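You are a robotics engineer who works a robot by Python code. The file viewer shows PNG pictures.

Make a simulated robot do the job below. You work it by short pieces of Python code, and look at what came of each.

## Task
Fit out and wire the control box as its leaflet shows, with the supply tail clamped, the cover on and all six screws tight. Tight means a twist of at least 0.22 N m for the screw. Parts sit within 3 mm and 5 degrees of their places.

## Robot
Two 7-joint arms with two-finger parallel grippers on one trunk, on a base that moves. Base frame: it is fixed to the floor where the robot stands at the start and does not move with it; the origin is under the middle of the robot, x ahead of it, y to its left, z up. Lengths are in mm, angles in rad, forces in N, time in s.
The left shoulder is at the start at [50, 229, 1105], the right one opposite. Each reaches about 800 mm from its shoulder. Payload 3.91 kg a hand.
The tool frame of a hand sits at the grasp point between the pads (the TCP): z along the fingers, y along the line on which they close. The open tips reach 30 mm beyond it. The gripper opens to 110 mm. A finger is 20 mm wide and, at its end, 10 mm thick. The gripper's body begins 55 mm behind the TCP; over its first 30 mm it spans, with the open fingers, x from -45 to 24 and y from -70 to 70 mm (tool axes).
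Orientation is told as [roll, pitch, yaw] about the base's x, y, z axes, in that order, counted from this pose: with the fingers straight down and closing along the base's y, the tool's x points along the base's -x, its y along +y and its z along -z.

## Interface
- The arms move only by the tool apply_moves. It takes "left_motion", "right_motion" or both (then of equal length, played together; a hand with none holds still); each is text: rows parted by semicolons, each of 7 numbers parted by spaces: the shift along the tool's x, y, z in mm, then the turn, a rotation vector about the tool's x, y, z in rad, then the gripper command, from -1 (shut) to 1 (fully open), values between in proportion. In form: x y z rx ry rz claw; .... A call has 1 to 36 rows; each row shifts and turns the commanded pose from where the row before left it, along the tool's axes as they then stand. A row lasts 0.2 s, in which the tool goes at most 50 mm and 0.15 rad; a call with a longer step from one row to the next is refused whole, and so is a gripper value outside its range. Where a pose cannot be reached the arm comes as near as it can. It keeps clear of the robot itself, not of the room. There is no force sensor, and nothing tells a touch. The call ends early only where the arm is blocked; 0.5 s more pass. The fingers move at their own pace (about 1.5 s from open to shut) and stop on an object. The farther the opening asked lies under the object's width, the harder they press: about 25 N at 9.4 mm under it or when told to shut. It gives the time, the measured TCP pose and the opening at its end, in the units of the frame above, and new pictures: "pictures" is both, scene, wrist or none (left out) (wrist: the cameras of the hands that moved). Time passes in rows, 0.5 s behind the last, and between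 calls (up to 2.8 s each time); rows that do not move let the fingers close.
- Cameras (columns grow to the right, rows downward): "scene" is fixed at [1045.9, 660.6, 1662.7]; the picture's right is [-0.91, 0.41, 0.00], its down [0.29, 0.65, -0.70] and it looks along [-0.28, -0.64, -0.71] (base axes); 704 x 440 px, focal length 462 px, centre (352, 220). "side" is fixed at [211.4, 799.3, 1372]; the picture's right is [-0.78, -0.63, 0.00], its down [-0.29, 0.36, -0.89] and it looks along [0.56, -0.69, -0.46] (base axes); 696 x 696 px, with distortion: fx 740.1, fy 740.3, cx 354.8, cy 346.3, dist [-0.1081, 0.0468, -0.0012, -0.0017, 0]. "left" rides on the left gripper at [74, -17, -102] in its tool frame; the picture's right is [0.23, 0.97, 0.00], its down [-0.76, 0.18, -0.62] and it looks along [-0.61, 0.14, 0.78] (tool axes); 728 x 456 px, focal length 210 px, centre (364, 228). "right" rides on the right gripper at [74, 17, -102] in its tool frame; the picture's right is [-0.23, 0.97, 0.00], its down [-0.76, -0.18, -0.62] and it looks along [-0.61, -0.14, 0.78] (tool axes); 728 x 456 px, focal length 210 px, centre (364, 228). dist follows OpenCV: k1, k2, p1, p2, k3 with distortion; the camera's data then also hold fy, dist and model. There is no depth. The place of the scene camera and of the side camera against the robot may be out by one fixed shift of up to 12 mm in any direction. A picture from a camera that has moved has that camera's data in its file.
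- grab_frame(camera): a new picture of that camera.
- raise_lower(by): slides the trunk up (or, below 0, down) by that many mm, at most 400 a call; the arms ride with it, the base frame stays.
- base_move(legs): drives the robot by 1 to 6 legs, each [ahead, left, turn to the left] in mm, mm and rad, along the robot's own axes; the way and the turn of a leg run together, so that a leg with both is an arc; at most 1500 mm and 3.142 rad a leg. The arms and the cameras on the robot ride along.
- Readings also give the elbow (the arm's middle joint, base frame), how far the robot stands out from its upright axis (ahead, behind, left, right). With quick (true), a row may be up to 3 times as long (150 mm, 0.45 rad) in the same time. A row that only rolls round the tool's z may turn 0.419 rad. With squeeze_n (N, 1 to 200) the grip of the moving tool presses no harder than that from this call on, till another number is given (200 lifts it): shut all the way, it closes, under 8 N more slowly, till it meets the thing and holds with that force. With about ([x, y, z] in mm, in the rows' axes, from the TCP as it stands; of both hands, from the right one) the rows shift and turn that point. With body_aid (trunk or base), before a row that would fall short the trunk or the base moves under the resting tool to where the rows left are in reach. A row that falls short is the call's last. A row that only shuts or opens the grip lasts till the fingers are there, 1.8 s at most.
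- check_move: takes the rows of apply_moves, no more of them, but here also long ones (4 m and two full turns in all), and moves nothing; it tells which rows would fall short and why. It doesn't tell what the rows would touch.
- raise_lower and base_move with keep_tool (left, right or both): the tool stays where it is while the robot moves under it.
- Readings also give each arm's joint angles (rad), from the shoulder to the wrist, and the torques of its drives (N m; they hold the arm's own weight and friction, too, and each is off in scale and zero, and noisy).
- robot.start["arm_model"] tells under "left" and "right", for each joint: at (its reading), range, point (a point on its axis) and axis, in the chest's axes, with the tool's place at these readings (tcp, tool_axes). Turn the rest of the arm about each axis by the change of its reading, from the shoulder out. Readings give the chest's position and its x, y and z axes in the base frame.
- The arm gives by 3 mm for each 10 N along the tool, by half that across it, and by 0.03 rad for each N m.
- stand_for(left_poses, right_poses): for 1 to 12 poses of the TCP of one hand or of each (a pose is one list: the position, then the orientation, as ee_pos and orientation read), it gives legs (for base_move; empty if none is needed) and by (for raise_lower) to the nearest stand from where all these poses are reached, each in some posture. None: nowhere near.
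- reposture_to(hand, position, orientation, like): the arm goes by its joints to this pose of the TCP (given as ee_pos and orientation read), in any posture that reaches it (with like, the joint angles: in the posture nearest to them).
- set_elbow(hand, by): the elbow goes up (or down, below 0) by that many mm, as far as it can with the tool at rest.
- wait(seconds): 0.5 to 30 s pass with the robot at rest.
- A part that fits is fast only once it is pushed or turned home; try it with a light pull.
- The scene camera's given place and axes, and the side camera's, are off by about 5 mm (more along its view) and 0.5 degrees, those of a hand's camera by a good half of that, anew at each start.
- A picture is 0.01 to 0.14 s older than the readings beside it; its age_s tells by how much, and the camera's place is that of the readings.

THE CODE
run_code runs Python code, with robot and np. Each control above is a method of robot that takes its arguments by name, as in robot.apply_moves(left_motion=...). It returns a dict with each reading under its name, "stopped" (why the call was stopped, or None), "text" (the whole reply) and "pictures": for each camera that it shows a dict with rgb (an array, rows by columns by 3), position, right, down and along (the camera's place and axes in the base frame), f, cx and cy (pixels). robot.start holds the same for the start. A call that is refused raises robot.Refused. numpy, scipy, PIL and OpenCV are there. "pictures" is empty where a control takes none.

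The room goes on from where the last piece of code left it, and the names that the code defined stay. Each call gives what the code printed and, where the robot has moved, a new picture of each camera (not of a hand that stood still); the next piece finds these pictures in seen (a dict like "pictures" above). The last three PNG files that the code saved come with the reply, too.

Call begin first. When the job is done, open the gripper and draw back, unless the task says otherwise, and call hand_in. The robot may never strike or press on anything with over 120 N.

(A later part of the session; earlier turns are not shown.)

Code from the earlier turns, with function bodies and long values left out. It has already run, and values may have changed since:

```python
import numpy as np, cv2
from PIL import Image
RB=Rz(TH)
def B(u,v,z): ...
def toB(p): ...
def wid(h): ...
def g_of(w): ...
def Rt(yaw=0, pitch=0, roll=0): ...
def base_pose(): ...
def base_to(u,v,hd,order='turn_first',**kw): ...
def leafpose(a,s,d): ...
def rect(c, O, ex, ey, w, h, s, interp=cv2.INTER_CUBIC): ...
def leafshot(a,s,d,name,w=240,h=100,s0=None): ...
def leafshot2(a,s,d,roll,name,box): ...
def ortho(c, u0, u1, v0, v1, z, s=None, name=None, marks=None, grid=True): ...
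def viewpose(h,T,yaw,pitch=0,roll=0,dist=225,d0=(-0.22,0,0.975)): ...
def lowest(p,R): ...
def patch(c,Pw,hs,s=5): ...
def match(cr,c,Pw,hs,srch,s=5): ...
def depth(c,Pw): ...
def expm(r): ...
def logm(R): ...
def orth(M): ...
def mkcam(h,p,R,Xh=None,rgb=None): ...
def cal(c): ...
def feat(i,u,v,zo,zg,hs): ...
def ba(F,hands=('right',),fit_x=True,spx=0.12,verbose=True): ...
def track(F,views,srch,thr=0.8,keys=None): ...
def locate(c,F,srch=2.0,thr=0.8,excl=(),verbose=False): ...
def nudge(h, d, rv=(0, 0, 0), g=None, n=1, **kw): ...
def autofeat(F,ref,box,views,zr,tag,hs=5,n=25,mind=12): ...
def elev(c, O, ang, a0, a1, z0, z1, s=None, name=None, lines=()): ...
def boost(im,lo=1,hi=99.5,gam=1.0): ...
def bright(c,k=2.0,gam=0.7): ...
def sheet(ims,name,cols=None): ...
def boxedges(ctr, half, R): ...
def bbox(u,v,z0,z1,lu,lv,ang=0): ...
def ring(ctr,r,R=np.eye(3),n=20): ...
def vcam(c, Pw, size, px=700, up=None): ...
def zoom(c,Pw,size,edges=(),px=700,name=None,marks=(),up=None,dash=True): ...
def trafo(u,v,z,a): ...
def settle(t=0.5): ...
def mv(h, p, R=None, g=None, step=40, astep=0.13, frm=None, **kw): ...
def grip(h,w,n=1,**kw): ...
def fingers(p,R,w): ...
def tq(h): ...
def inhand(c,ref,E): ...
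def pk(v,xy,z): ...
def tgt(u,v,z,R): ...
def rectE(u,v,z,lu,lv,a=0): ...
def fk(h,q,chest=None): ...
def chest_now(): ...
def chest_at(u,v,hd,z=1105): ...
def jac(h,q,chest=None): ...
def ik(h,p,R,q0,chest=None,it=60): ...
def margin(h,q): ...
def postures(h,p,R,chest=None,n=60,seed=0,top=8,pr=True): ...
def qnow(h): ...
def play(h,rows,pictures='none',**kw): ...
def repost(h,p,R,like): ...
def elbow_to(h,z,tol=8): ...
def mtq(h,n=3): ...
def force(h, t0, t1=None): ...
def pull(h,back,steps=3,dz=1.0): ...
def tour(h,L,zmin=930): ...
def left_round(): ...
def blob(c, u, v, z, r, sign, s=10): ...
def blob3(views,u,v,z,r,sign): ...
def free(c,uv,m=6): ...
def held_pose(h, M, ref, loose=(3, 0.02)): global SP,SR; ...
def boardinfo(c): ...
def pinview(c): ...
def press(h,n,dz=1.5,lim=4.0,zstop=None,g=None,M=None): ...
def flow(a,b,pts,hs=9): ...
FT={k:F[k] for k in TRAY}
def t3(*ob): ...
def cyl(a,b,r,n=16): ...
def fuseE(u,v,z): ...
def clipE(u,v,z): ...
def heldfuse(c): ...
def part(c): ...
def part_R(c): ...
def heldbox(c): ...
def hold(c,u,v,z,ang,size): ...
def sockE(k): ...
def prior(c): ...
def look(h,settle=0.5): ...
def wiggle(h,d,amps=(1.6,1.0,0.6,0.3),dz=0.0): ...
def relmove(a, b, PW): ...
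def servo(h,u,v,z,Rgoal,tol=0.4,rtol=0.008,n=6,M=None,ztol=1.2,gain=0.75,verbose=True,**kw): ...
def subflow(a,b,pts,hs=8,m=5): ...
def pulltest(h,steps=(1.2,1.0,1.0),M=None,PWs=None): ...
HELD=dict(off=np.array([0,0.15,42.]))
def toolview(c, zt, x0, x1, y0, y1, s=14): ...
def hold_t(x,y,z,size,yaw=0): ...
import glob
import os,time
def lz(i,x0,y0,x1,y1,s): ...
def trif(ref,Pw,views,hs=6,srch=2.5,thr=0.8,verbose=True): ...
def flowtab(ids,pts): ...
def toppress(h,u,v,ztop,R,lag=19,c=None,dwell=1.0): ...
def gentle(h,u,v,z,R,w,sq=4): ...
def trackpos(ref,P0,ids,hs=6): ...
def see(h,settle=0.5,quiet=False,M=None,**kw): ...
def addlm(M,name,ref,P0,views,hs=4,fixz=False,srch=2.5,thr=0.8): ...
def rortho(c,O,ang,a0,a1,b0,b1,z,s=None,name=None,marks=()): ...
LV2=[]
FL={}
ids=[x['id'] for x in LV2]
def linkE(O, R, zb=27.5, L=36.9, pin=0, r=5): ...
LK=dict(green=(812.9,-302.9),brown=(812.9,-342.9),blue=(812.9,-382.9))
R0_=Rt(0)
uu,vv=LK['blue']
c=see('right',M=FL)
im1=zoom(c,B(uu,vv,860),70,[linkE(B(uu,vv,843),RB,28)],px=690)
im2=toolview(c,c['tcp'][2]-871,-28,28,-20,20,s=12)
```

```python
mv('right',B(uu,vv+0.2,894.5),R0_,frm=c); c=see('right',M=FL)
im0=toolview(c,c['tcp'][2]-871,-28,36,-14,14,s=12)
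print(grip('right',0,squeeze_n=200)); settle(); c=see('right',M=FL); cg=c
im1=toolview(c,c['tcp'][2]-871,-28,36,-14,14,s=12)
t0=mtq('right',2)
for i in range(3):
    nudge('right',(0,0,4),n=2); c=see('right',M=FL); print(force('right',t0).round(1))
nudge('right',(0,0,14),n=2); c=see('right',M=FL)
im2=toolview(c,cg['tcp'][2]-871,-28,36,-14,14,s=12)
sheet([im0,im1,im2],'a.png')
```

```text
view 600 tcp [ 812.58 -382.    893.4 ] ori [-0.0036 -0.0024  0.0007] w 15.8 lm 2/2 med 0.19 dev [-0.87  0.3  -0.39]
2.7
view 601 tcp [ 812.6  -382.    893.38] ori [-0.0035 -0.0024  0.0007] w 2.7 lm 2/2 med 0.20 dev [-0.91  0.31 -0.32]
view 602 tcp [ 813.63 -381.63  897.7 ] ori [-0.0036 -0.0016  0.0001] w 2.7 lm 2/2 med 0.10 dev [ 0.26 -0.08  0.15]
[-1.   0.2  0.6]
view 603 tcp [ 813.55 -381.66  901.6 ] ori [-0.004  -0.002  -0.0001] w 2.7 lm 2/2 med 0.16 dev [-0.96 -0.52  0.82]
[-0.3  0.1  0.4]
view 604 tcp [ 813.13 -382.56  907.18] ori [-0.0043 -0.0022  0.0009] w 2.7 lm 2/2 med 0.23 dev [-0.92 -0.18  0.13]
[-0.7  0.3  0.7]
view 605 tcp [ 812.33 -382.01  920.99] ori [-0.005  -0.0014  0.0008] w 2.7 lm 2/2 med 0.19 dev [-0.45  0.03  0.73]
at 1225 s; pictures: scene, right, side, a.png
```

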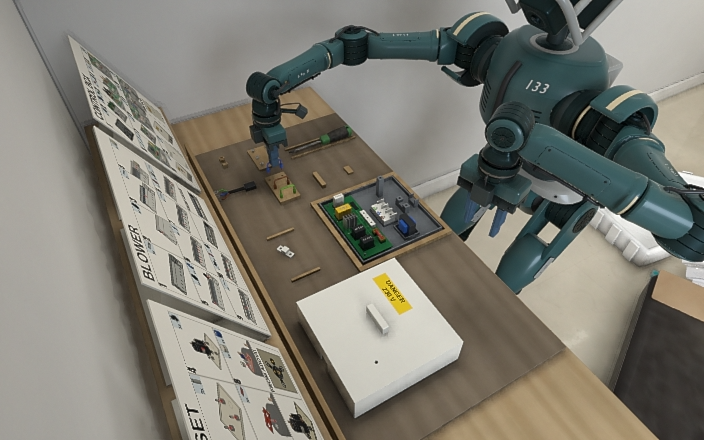

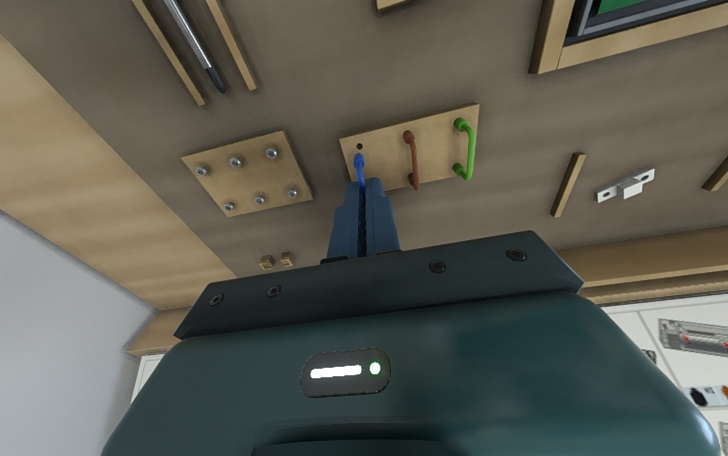

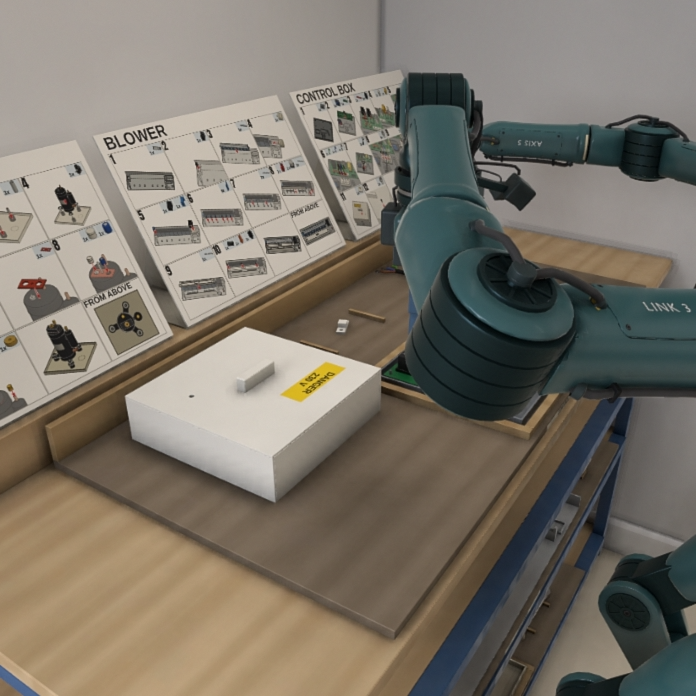

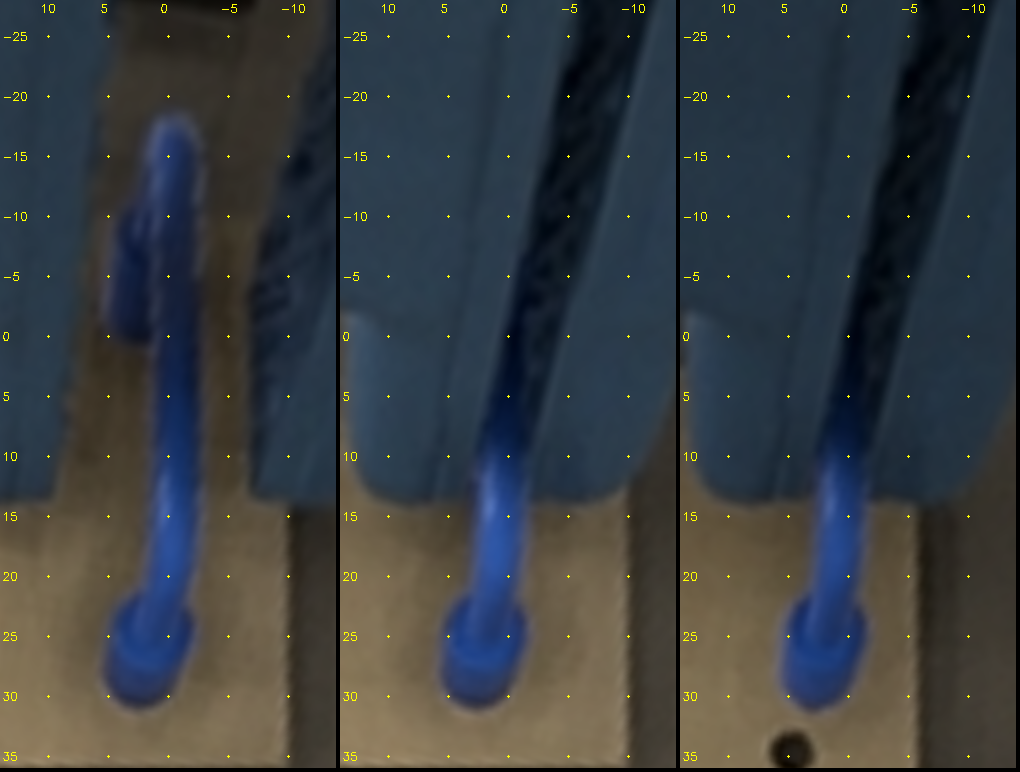

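```python
def heldlink(c): return linkE(c['tcp']+c['R']@HELD['off'],part_R(c),28)
hold(cg,812.9,-382.4,843,0,(37,4,30)); print(HELD)
HELD['off'][1]=0.0
HELD['Rp']=np.diag([-1.,1,-1])
mv('right',B(780,-330,950),R0_,frm=c); u,v=662.15,-121.85
mv('right',tgt(u,v,890,R0_),R0_); c=see('right')
mv('right',tgt(u,v,873,R0_),R0_,frm=c)
c=servo('right',u,v,863,R0_,rtol=0.006)
hE=ring(B(643.8,-121.8,852.9),2.25)+ring(B(680.55,-121.9,852.9),2.25)
zoom(c,B(650,v,860),50,[heldlink(c),hE],name='a.png',px=900);
```

```text
{'off': array([-0.17524662, -0.22653533, 50.38108722]), 'Rp': array([[-0.99999681, -0.00073063, -0.00241591],
       [-0.0007221 ,  0.99999351, -0.00352914],
       [ 0.00241848, -0.00352738, -0.99999085]]), 'size': (37, 4, 30)}
view 606 tcp [ 661.19 -122.97  940.7 ] ori [ 0.0049 -0.0046  0.001 ] w 2.7 lm 20/20 med 0.14 dev [-0.08  1.61 -0.43]
  servo it 5 err [-0.92  0.19  0.54] [ 0.0029 -0.0008 -0.0014] lm 17/18 med 0.17 dev [-0.27  1.63  0.5 ]
at 1235 s; pictures: scene, right, side, a.png
```

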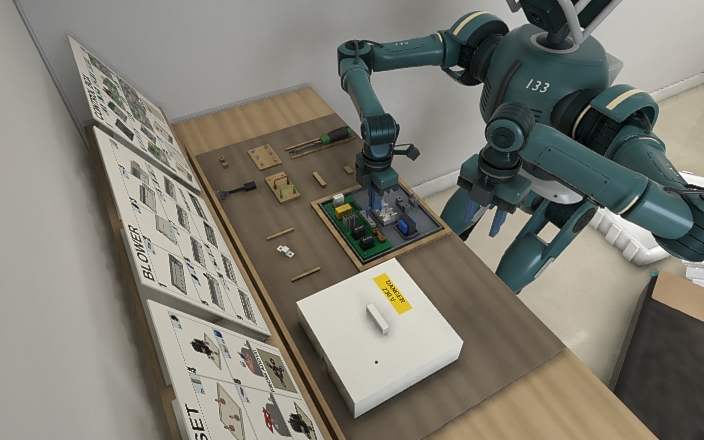

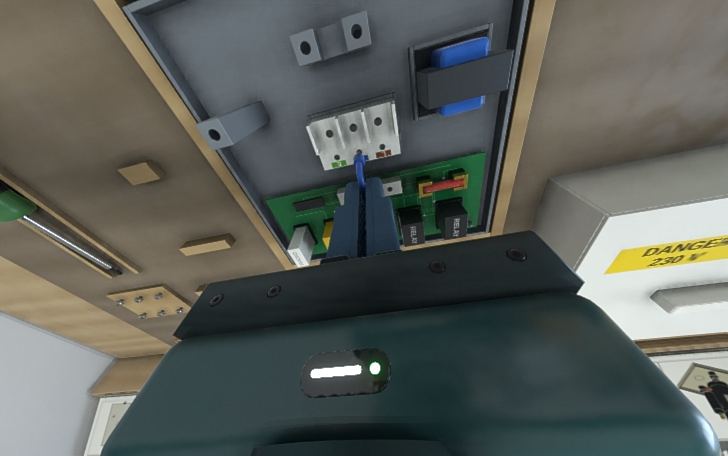

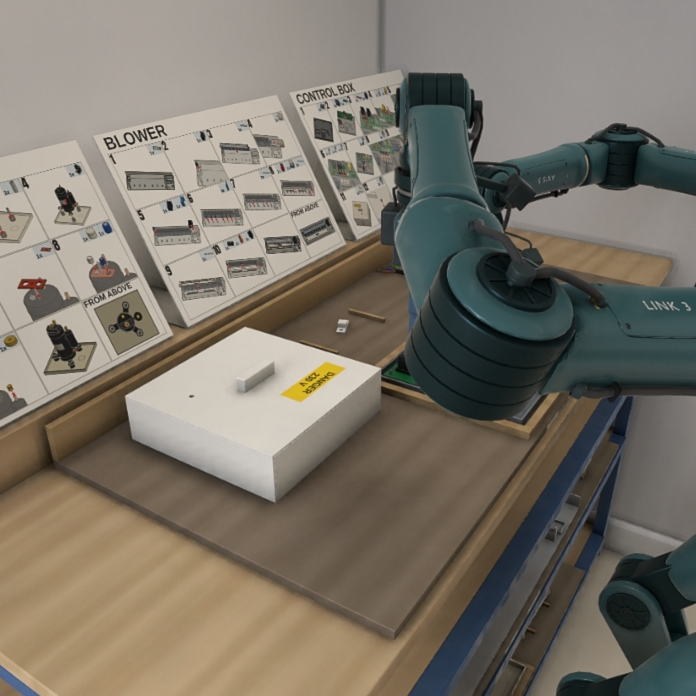

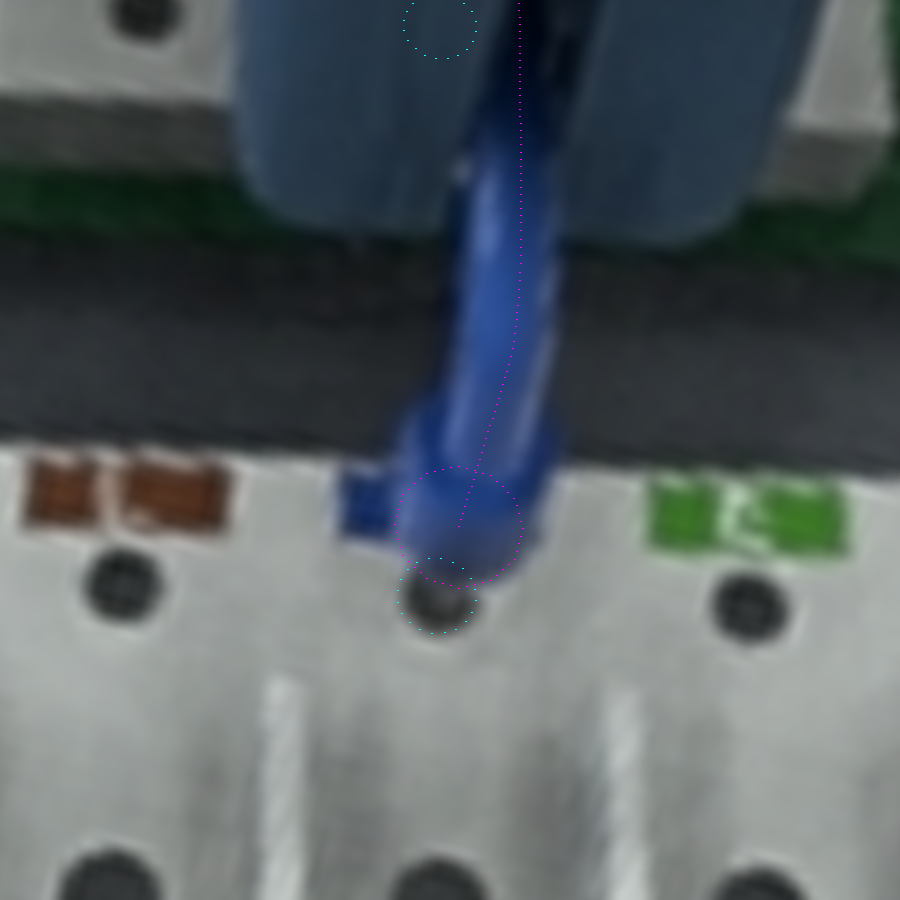

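```python
c=servo('right',u,v,862,R0_,rtol=0.008,tol=0.35,n=8)
im1=zoom(c,B(648,v,858),40,[heldlink(c),hE],px=600)
c=press('right',12,dz=1.2,lim=2.0,zstop=853.2)
im2=zoom(c,B(648,v,858),40,[heldlink(c),hE],px=600)
sheet([im1,im2],'a.png')
```

```text
servo it 3 err [-0.02 -0.29 -0.56] [ 0.0036 -0.0001 -0.0016] lm 15/16 med 0.09 dev [-0.17  0.7   0.43]
cmd -1.2 lag 0.1 part [ 662.19 -121.58  861.44] ori [-0.004 -0.     0.001] F [ 0.7  0.6 -0.4] w 2.7
cmd -2.4 lag -0.6 part [ 662.97 -122.    859.53] ori [-0.004  0.001  0.001] F [ 0.5  1.7 -0.6] w 2.7
cmd -3.6 lag -0.4 part [ 662.27 -121.66  858.53] ori [-0.003  0.001  0.002] F [ 0.8  0.9 -0.7] w 2.7
cmd -4.8 lag -0.2 part [ 662.3  -121.75  857.5 ] ori [-0.003 -0.     0.001] F [-0.3 -0.4  0.1] w 2.7
cmd -6.0 lag 1.0 part [ 662.3  -121.74  857.54] ori [-0.003 -0.     0.001] F [ 0.  -0.1 -0. ] w 2.7
cmd -7.2 lag 0.7 part [ 662.34 -121.67  856.03] ori [-0.003  0.001  0.001] F [-0.  -0.6  0.1] w 2.7
cmd -8.4 lag 0.4 part [ 662.34 -121.61  854.59] ori [-0.003  0.001  0.002] F [ 0.5  0.1 -0.5] w 2.7
cmd -9.6 lag 0.5 part [ 662.33 -121.64  853.45] ori [-0.004  0.001  0.001] F [ 0.5  0.3 -0.3] w 2.7
cmd -10.8 lag 0.9 part [ 662.24 -121.73  852.62] ori [-0.003 -0.001  0.002] F [-0.1 -0.2  0.7] w 2.7
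at 1249 s; pictures: scene, right, side, a.png
```

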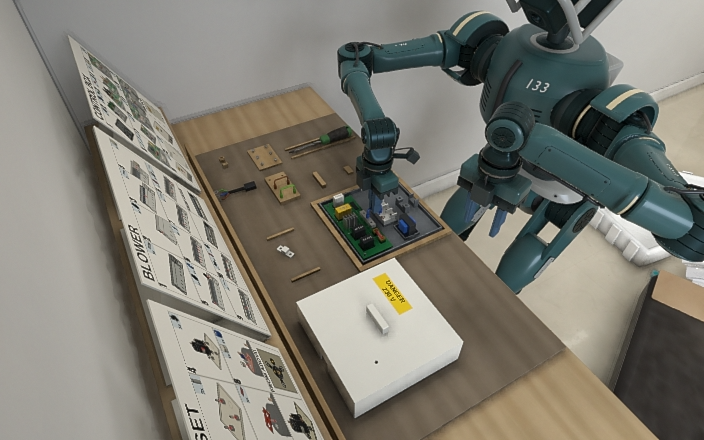

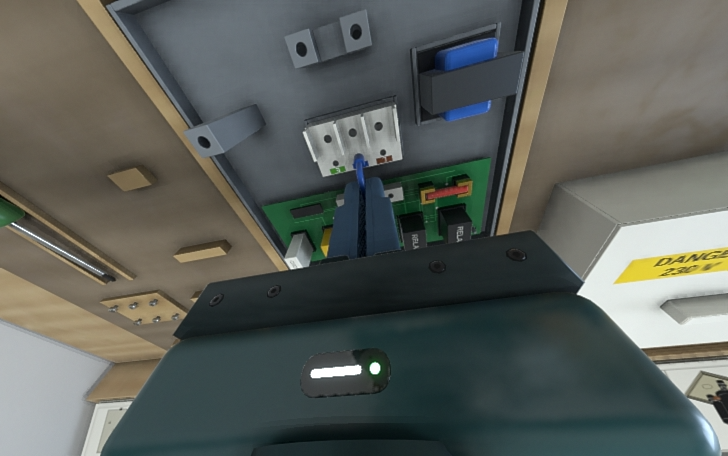

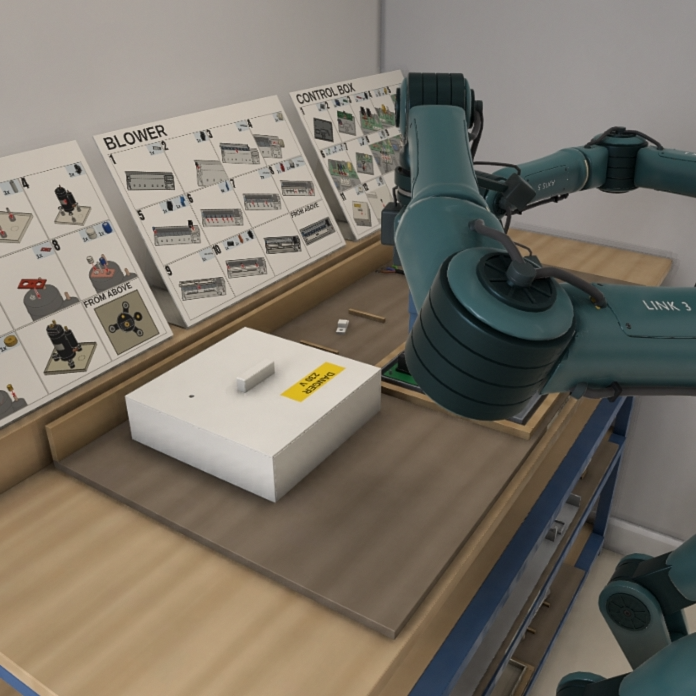

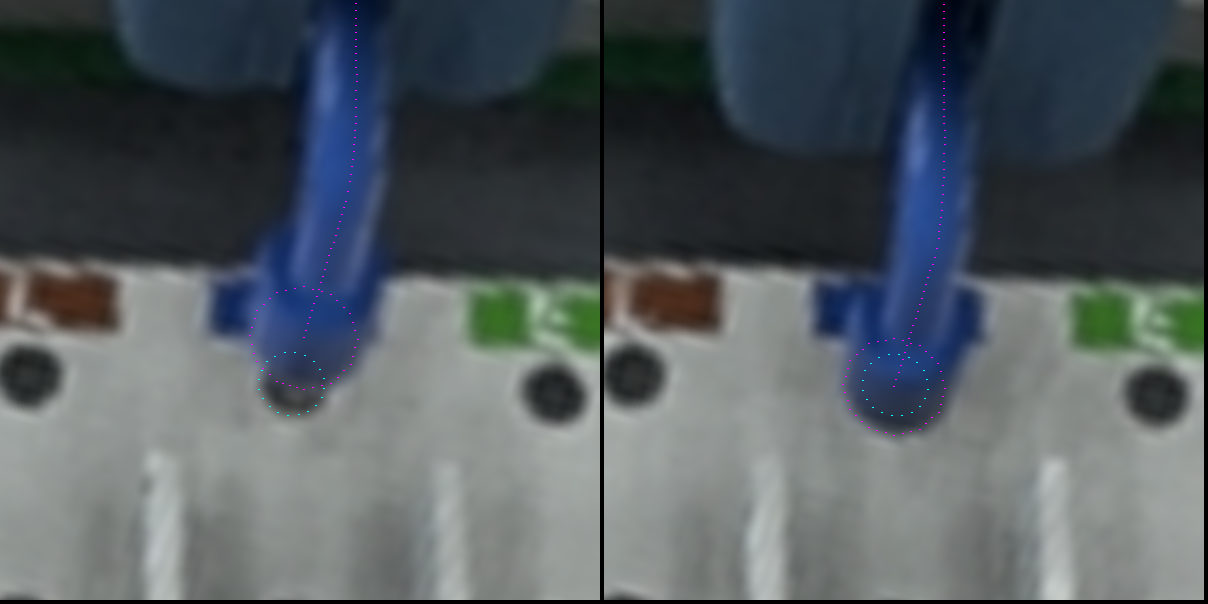

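```python
c=press('right',4,dz=1.5,lim=3.0)
nudge('right',(0,0,3.0)); grip('right',10); c=see('right')
mv('right',B(u,v,922),R0_,frm=c); c=see('right')
for k in ('k2','p_h2'): FT[k]['dead']=True
c=toppress('right',u,v,882.9,R0_,lag=14)
mv('right',B(u,v-35,935),Rt(-np.pi/2),g=g_of(60),frm=c); c=see('right')
zoom(c,B(u,v,865),70,[linkE(B(u,v,852.9),RB,28)],name='a.png');
```

```text
cmd -1.5 lag 1.5 part [ 662.24 -121.79  852.62] ori [-0.006  0.     0.001] F [-0.9 -1.7  3. ] w 2.7
cmd -3.0 lag 3.0 part [ 662.24 -121.82  852.6 ] ori [-0.004 -0.     0.001] F [ 0.3 -0.1  4.6] w 2.7
view 631 tcp [ 662.   -121.67  901.93] ori [-0.0034 -0.0004  0.0021] w 9.3 lm 15/16 med 0.16 dev [ 0.1   2.   -0.46]
view 632 tcp [ 662.28 -121.89  922.9 ] ori [0.0007 0.0068 0.001 ] w 9.3 lm 16/16 med 0.11 dev [ 0.11  0.78 -0.45]
  pressed: tip-31.8 at [ 661.71 -121.76  880.82] F [-4.6 -2.8 23.5]
view 637 tcp [ 662.6  -156.14  934.81] ori [-0.0022  0.0024 -1.5766] w 60.2 lm 17/17 med 0.18 dev [-0.63  0.58 -0.07]
at 1267 s; pictures: scene, right, side, a.png
```

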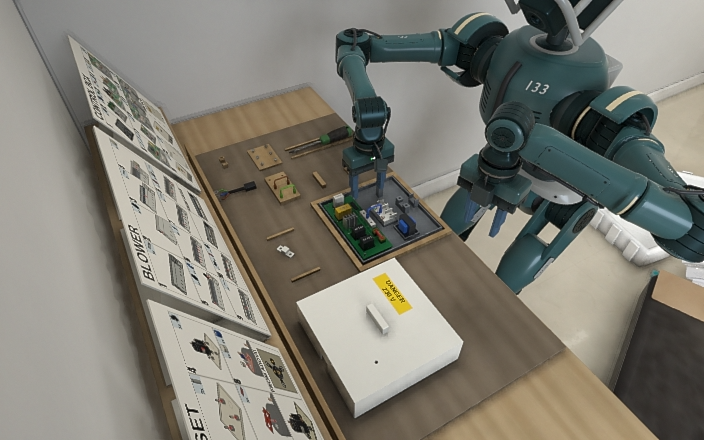

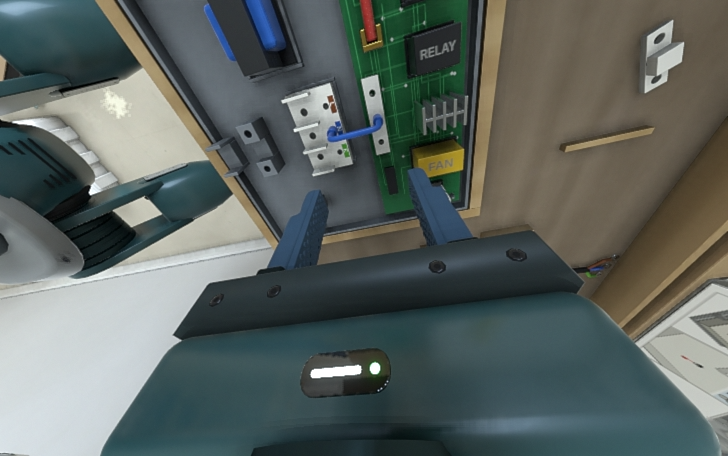

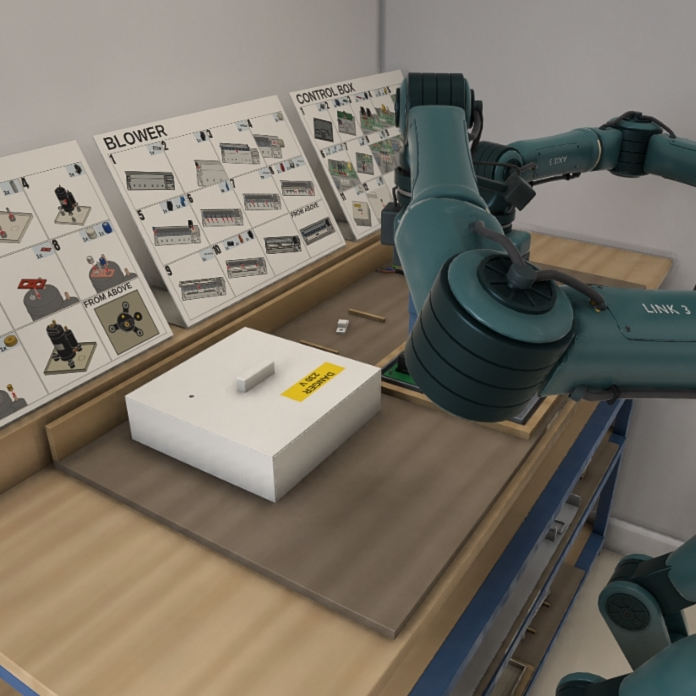

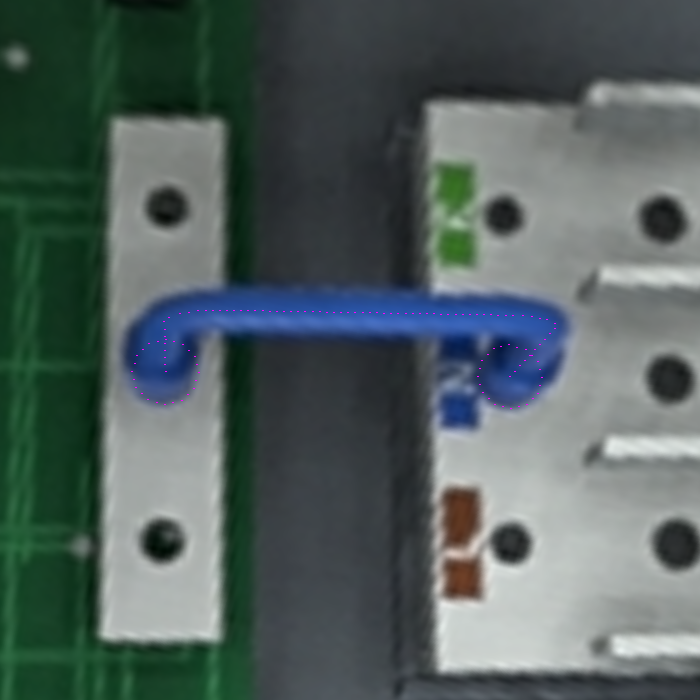

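```python
def fetchlink(name):
    global cg
    uu,vv=LK[name]
    mv('right',B(760,-280,955),Rt(-0.5),g=g_of(16)); mv('right',B(uu,vv,918),R0_); c=see('right',M=FL)
    mv('right',B(uu,vv,905),R0_,frm=c); c=see('right',M=FL)
    mv('right',B(uu,vv,894.3),R0_,frm=c); c=see('right',M=FL)
    im0=toolview(c,c['tcp'][2]-871,-28,36,-14,14,s=12)
    p=toB(c['tcp'])
    if abs(p[1]-vv)>1.0: nudge('right',(0,vv-p[1],0)); c=see('right',M=FL)
    print(grip('right',0,squeeze_n=200)); settle(); c=see('right',M=FL); cg=c
    hold(cg,uu,vv,843,0,(37,4,30)); print(HELD['off']); HELD['off'][1]=0.0; HELD['Rp']=np.diag([-1.,1,-1])
    nudge('right',(0,0,12),n=5); nudge('right',(0,0,18),n=2); c=see('right',M=FL)
    im2=toolview(c,cg['tcp'][2]-871,-28,36,-14,14,s=12)
    return c,[im0,im2]
def overlink(c,v):
    mv('right',B(780,-310,955),R0_,frm=c); u=662.15
    mv('right',tgt(u,v,900,R0_),R0_); c=see('right')
    mv('right',tgt(u,v,873,R0_),R0_,frm=c)
    c=servo('right',u,v,862,R0_,rtol=0.008,tol=0.35,n=10)
    hE=ring(B(643.8,v,852.9),2.25)
    return c,zoom(c,B(648,v,858),50,[heldlink(c),hE],px=750)
c,ims=fetchlink('brown'); v=-103.8
c,im=overlink(c,v); sheet(ims+[im],'a.png')
```

```text
view 638 tcp [ 813.26 -344.17  915.93] ori [ 0.0012 -0.0002  0.0037] w 16.2 lm 3/3 med 0.03 dev [-0.4   0.08 -0.63]
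view 639 tcp [ 812.82 -343.2   905.49] ori [0.0014 0.0002 0.0034] w 16.2 lm 3/3 med 0.09 dev [-0.22 -0.5  -0.5 ]
view 640 tcp [ 813.06 -342.54  893.86] ori [ 0.0015 -0.     -0.0054] w 16.2 lm 3/3 med 0.07 dev [-0.09  0.29  0.11]
2.7
view 641 tcp [ 813.05 -342.57  893.92] ori [ 0.0016 -0.0001 -0.0053] w 2.5 lm 4/4 med 0.08 dev [-0.09  0.26  0.12]
[ 0.15692649 -0.41070833 50.91670429]
view 642 tcp [ 812.35 -341.99  924.37] ori [ 0.0017 -0.0004 -0.0061] w 2.5 lm 4/4 med 0.07 dev [-0.39  0.12  0.11]
view 643 tcp [ 659.49 -106.66  949.71] ori [0.0038 0.0003 0.0043] w 2.5 lm 20/20 med 0.26 dev [-0.9   0.52  0.12]
  servo it 3 err [-0.25 -0.16  0.43] [-0.0033  0.0001 -0.0035] lm 17/18 med 0.28 dev [-0.22  0.37 -0.27]
at 1286 s; pictures: scene, right, side
```

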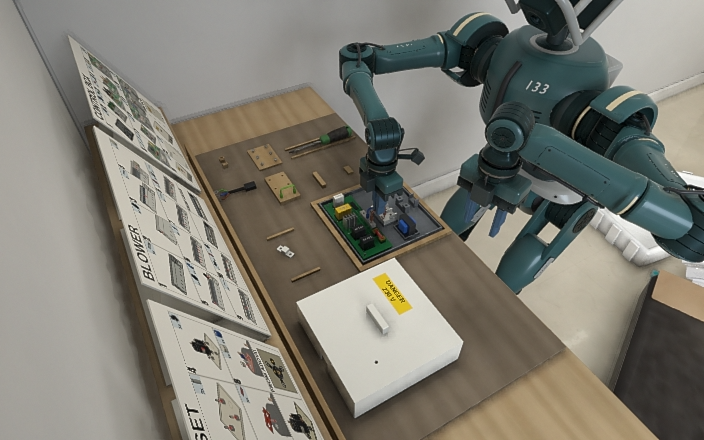

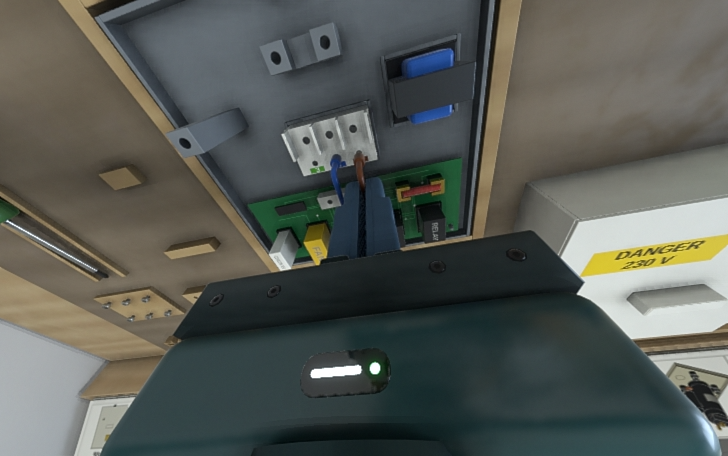

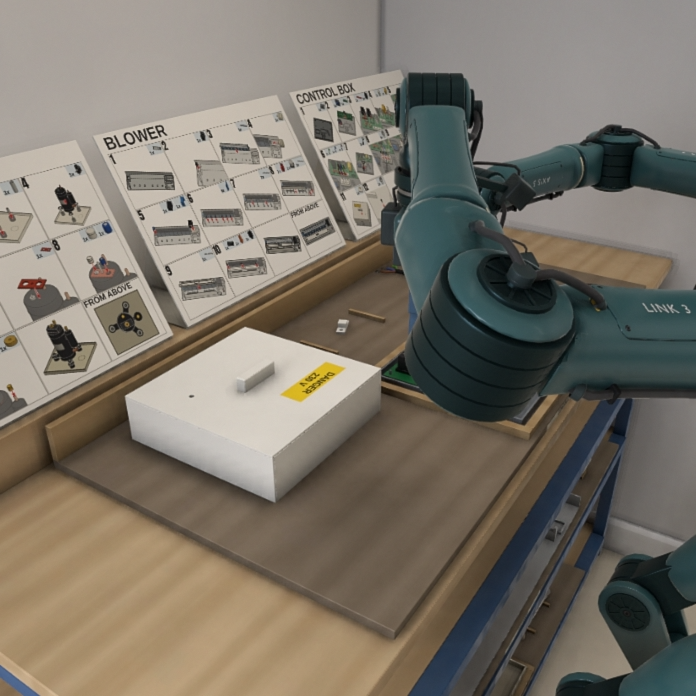

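```python
sheet(ims+[im],'b.png'); print(os.path.getsize('a.png'), os.path.getsize('b.png'), part(c))
```

```text
598608 598608 [ 662.40127018 -103.63707224  861.56914141]
at 1286 s; pictures: none, as the robot has not moved
```

```python
Image.fromarray(im).save('d1.png'); sheet(ims,'d2.png'); print(im.shape, os.getcwd(), [(f,os.path.getmtime(f)) for f in glob.glob('*.png')])
```

```text
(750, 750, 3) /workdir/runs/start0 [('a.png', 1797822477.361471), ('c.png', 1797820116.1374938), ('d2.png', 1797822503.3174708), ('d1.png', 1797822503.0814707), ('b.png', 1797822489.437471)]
at 1286 s; pictures: d1.png, d2.png
```

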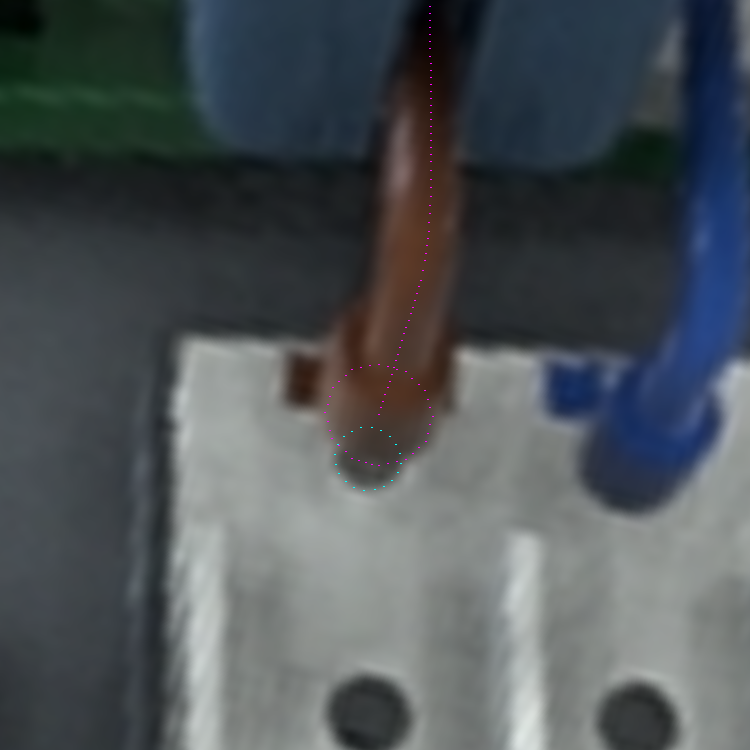

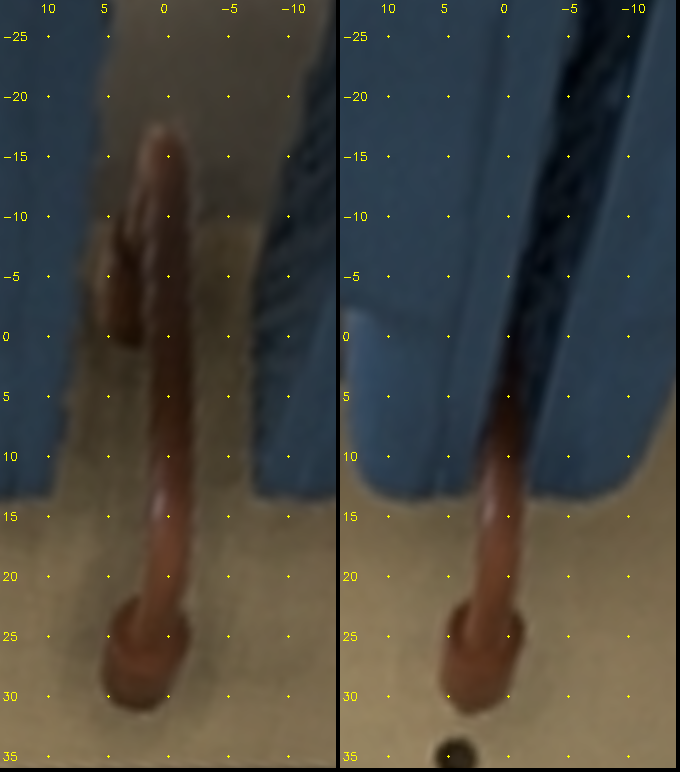

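```python
def seatlink(v,keys):
    u=662.15
    c=press('right',12,dz=1.3,lim=2.6)
    hE=ring(B(643.8,v,852.9),2.25); im=zoom(c,B(648,v,858),50,[heldlink(c),hE],px=600)
    if part(c)[2]>853.6: print('NOT DOWN'); return c,[im]
    nudge('right',(0,0,2.5)); grip('right',8); c=see('right')
    nudge('right',(0,0,20),n=3)
    for k in keys: FT[k]['dead']=True
    c=toppress('right',u,v,882.9,R0_,lag=16)
    mv('right',B(u,-160,935),Rt(-np.pi/2),g=g_of(60),frm=c); c=see('right')
    return c,[im,zoom(c,B(u,-122,865),80,[sum([linkE(B(u,vv,852.9),RB,28) for vv in(-103.8,-121.85,-139.85)],[])],px=600)]
c,ims=seatlink(-103.8,('k1','p_h1')); sheet(ims,'e1.png')
```

```text
cmd -1.3 lag -0.2 part [ 661.9  -104.43  860.21] ori [0.004 0.    0.004] F [-0.2  0.2 -0. ] w 2.5
cmd -2.6 lag 0.0 part [ 662.37 -103.55  859.14] ori [0.003 0.    0.004] F [-0.2  0.   0.1] w 2.5
cmd -3.9 lag -0.1 part [ 662.37 -103.52  857.68] ori [ 0.003 -0.     0.003] F [-0.6 -1.   0.2] w 2.5
cmd -5.2 lag 0.1 part [ 662.31 -103.42  856.66] ori [0.003 0.    0.004] F [ 0.5  0.3 -0.2] w 2.5
cmd -6.5 lag -0.2 part [ 662.57 -104.26  855.04] ori [ 0.002 -0.001  0.003] F [-0.5 -1.  -0. ] w 2.5
cmd -7.8 lag -0.9 part [ 662.56 -104.2   853.06] ori [ 0.003 -0.     0.004] F [-0.3 -0.1  0.3] w 2.5
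cmd -9.1 lag 0.3 part [ 662.46 -104.14  852.94] ori [ 0.004 -0.002  0.004] F [0.  0.8 1.9] w 2.5
cmd -10.4 lag 1.6 part [ 662.47 -104.19  852.91] ori [ 0.004 -0.003  0.004] F [-0.9 -1.   6.5] w 2.5
cmd -11.7 lag 2.8 part [ 662.47 -104.24  852.83] ori [ 0.004 -0.003  0.004] F [-0.4 -0.7  7.8] w 2.5
view 658 tcp [ 662.52 -104.45  902.92] ori [ 0.0024 -0.0017  0.0033] w 7.3 lm 15/15 med 0.38 dev [-0.32  1.5  -0.  ]
  pressed: tip-31.8 at [ 661.3  -103.46  880.9 ] F [-2.8 -2.8 27. ]
view 663 tcp [ 661.65 -159.25  933.48] ori [-0.0045  0.004  -1.5699] w 60.2 lm 14/14 med 0.12 dev [-0.81  1.58 -0.11]
at 1310 s; pictures: scene, right, side, e1.png
```

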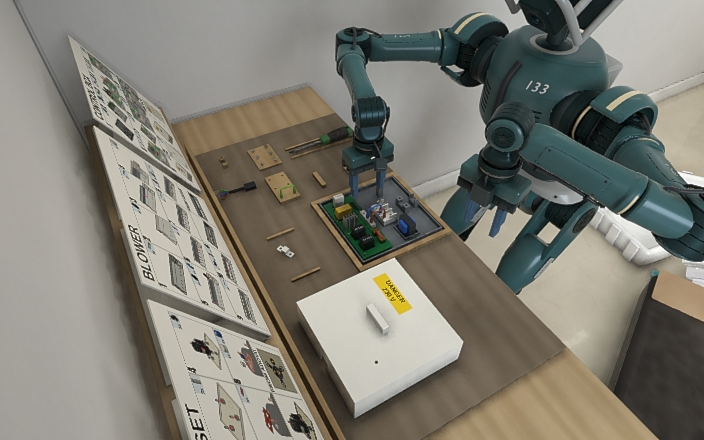

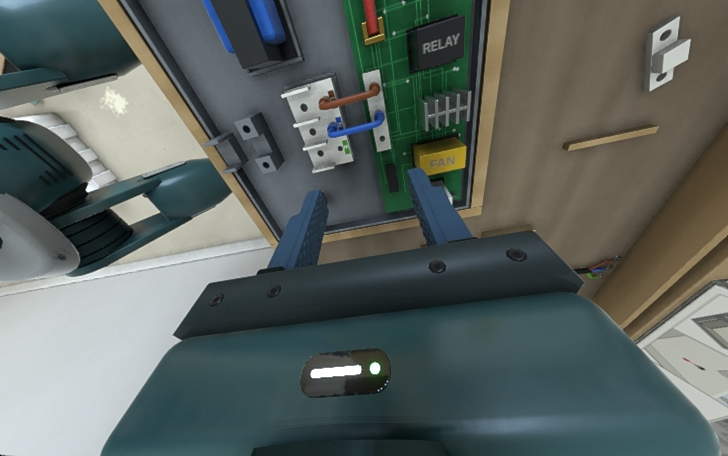

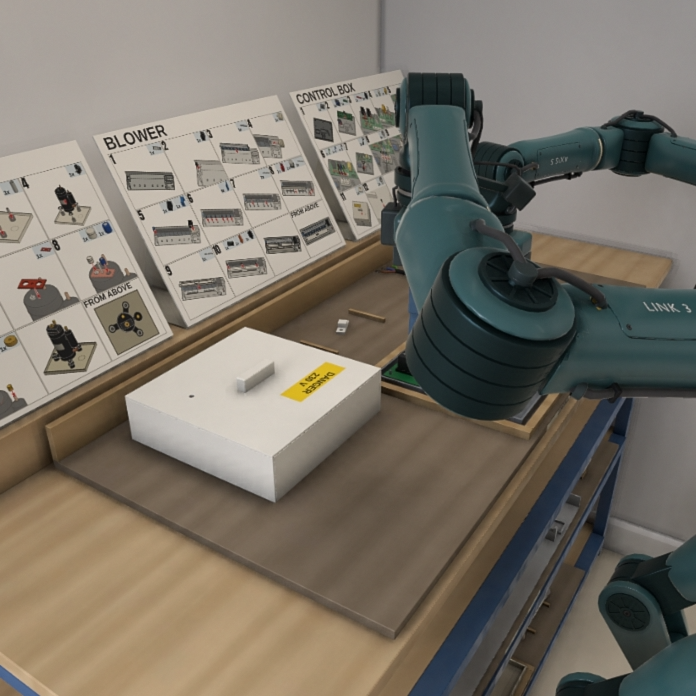

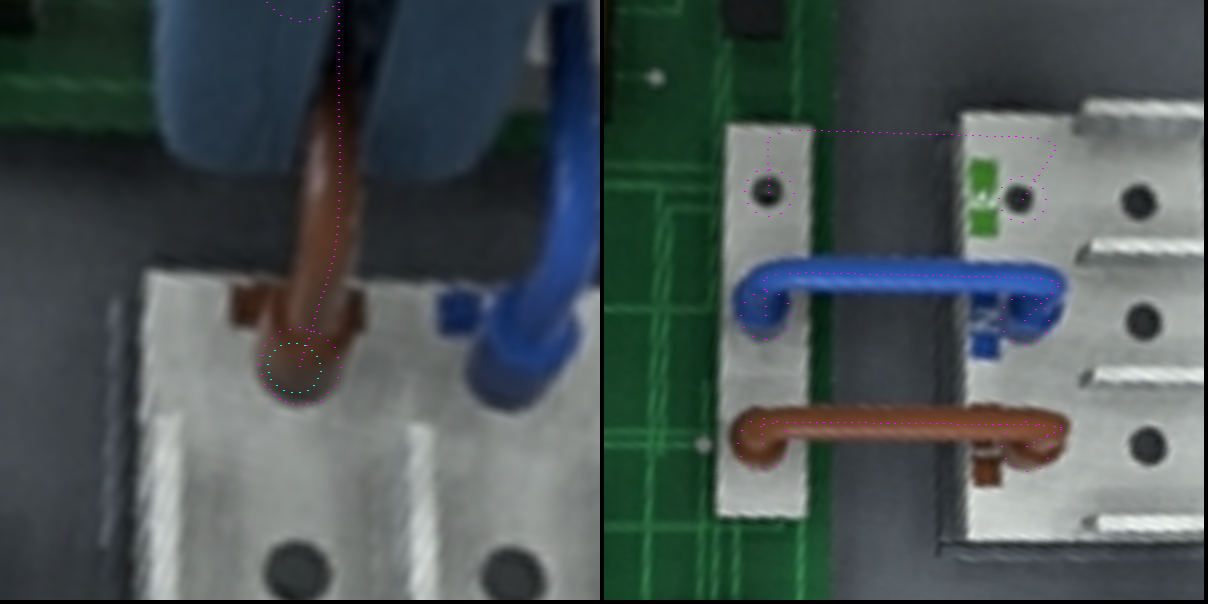

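```python
c,ims=fetchlink('green'); v=-139.85
c,im=overlink(c,v); sheet(ims+[im],'e2.png')
```

```text
view 664 tcp [ 813.84 -302.98  917.11] ori [-0.0057  0.0007 -0.0008] w 15.6 lm 3/3 med 0.15 dev [-0.31 -0.9  -1.08]
view 665 tcp [ 812.1  -303.2   904.65] ori [ 0.007   0.0038 -0.0011] w 15.6 lm 3/3 med 0.13 dev [ 0.53 -0.95 -0.46]
view 666 tcp [ 813.13 -303.66  894.46] ori [-0.0054  0.0016  0.0009] w 15.6 lm 3/3 med 0.12 dev [ 0.16 -0.8  -0.45]
2.8
view 667 tcp [ 812.85 -304.06  894.59] ori [-0.0053  0.0015  0.0007] w 2.9 lm 3/3 med 0.09 dev [ 0.16 -0.83 -0.37]
[-0.12714877  1.43260523 51.58146528]
view 668 tcp [ 812.53 -302.86  924.69] ori [-0.005   0.001   0.0015] w 2.9 lm 3/3 med 0.17 dev [ 0.45 -0.94 -0.53]
view 669 tcp [ 657.71 -141.71  950.71] ori [0.0048 0.0011 0.0015] w 2.9 lm 17/18 med 0.12 dev [-0.18  1.5  -0.29]
  servo it 9 err [ 0.39 -0.07  0.03] [ 0.0025 -0.0035  0.0009] lm 15/17 med 0.33 dev [0.3  0.55 0.04]
at 1336 s; pictures: scene, right, side
```

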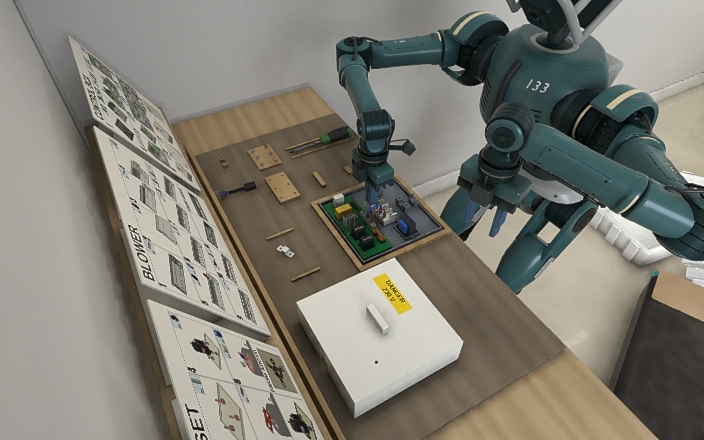

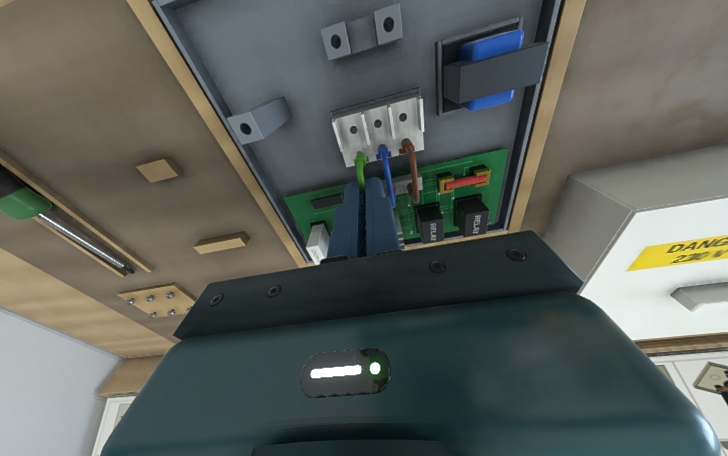

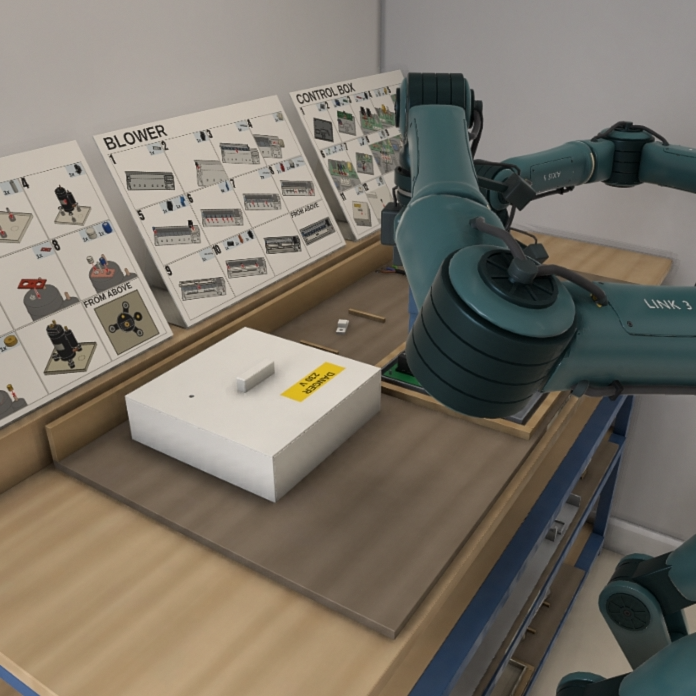

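```python
Image.fromarray(im).save('d1.png'); sheet(ims,'d2.png'); print(part(c))
```

```text
[ 661.76436844 -139.7832337   861.97331881]
at 1336 s; pictures: d1.png, d2.png
```

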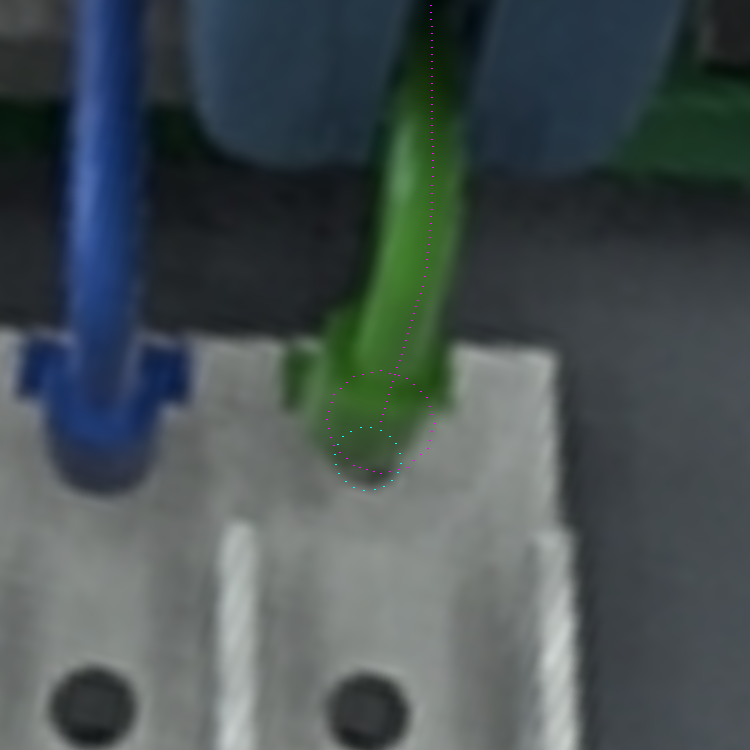

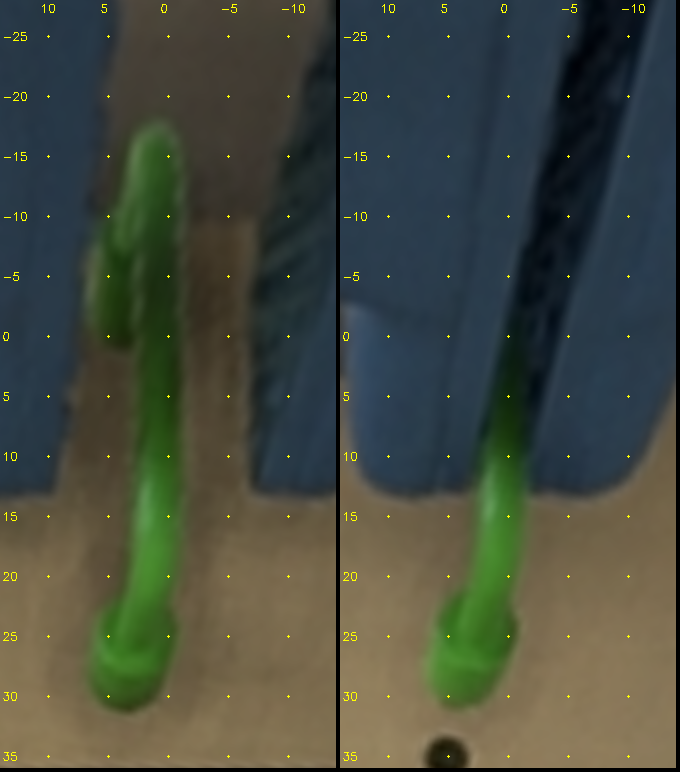

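```python
HELD['off'][1]=1.3
Rgn=Rt(0,0,-0.047); HELD['Rp']=Rgn.T@RB
c=see('right',quiet=True); mv('right',tgt(662.15,v,872,Rgn),Rgn,frm=c)
c=servo('right',662.15,v,862,Rgn,rtol=0.008,tol=0.35,n=10)
hE=ring(B(643.8,v,852.9),2.25)
zoom(c,B(648,v,858),50,[heldlink(c),hE],px=750,name='d1.png');
```

```text
servo it 8 err [-0.34  0.05  0.25] [-0.0014  0.0009  0.    ] lm 14/16 med 0.16 dev [-0.65  0.89 -0.11]
at 1345 s; pictures: scene, side, d1.png
```

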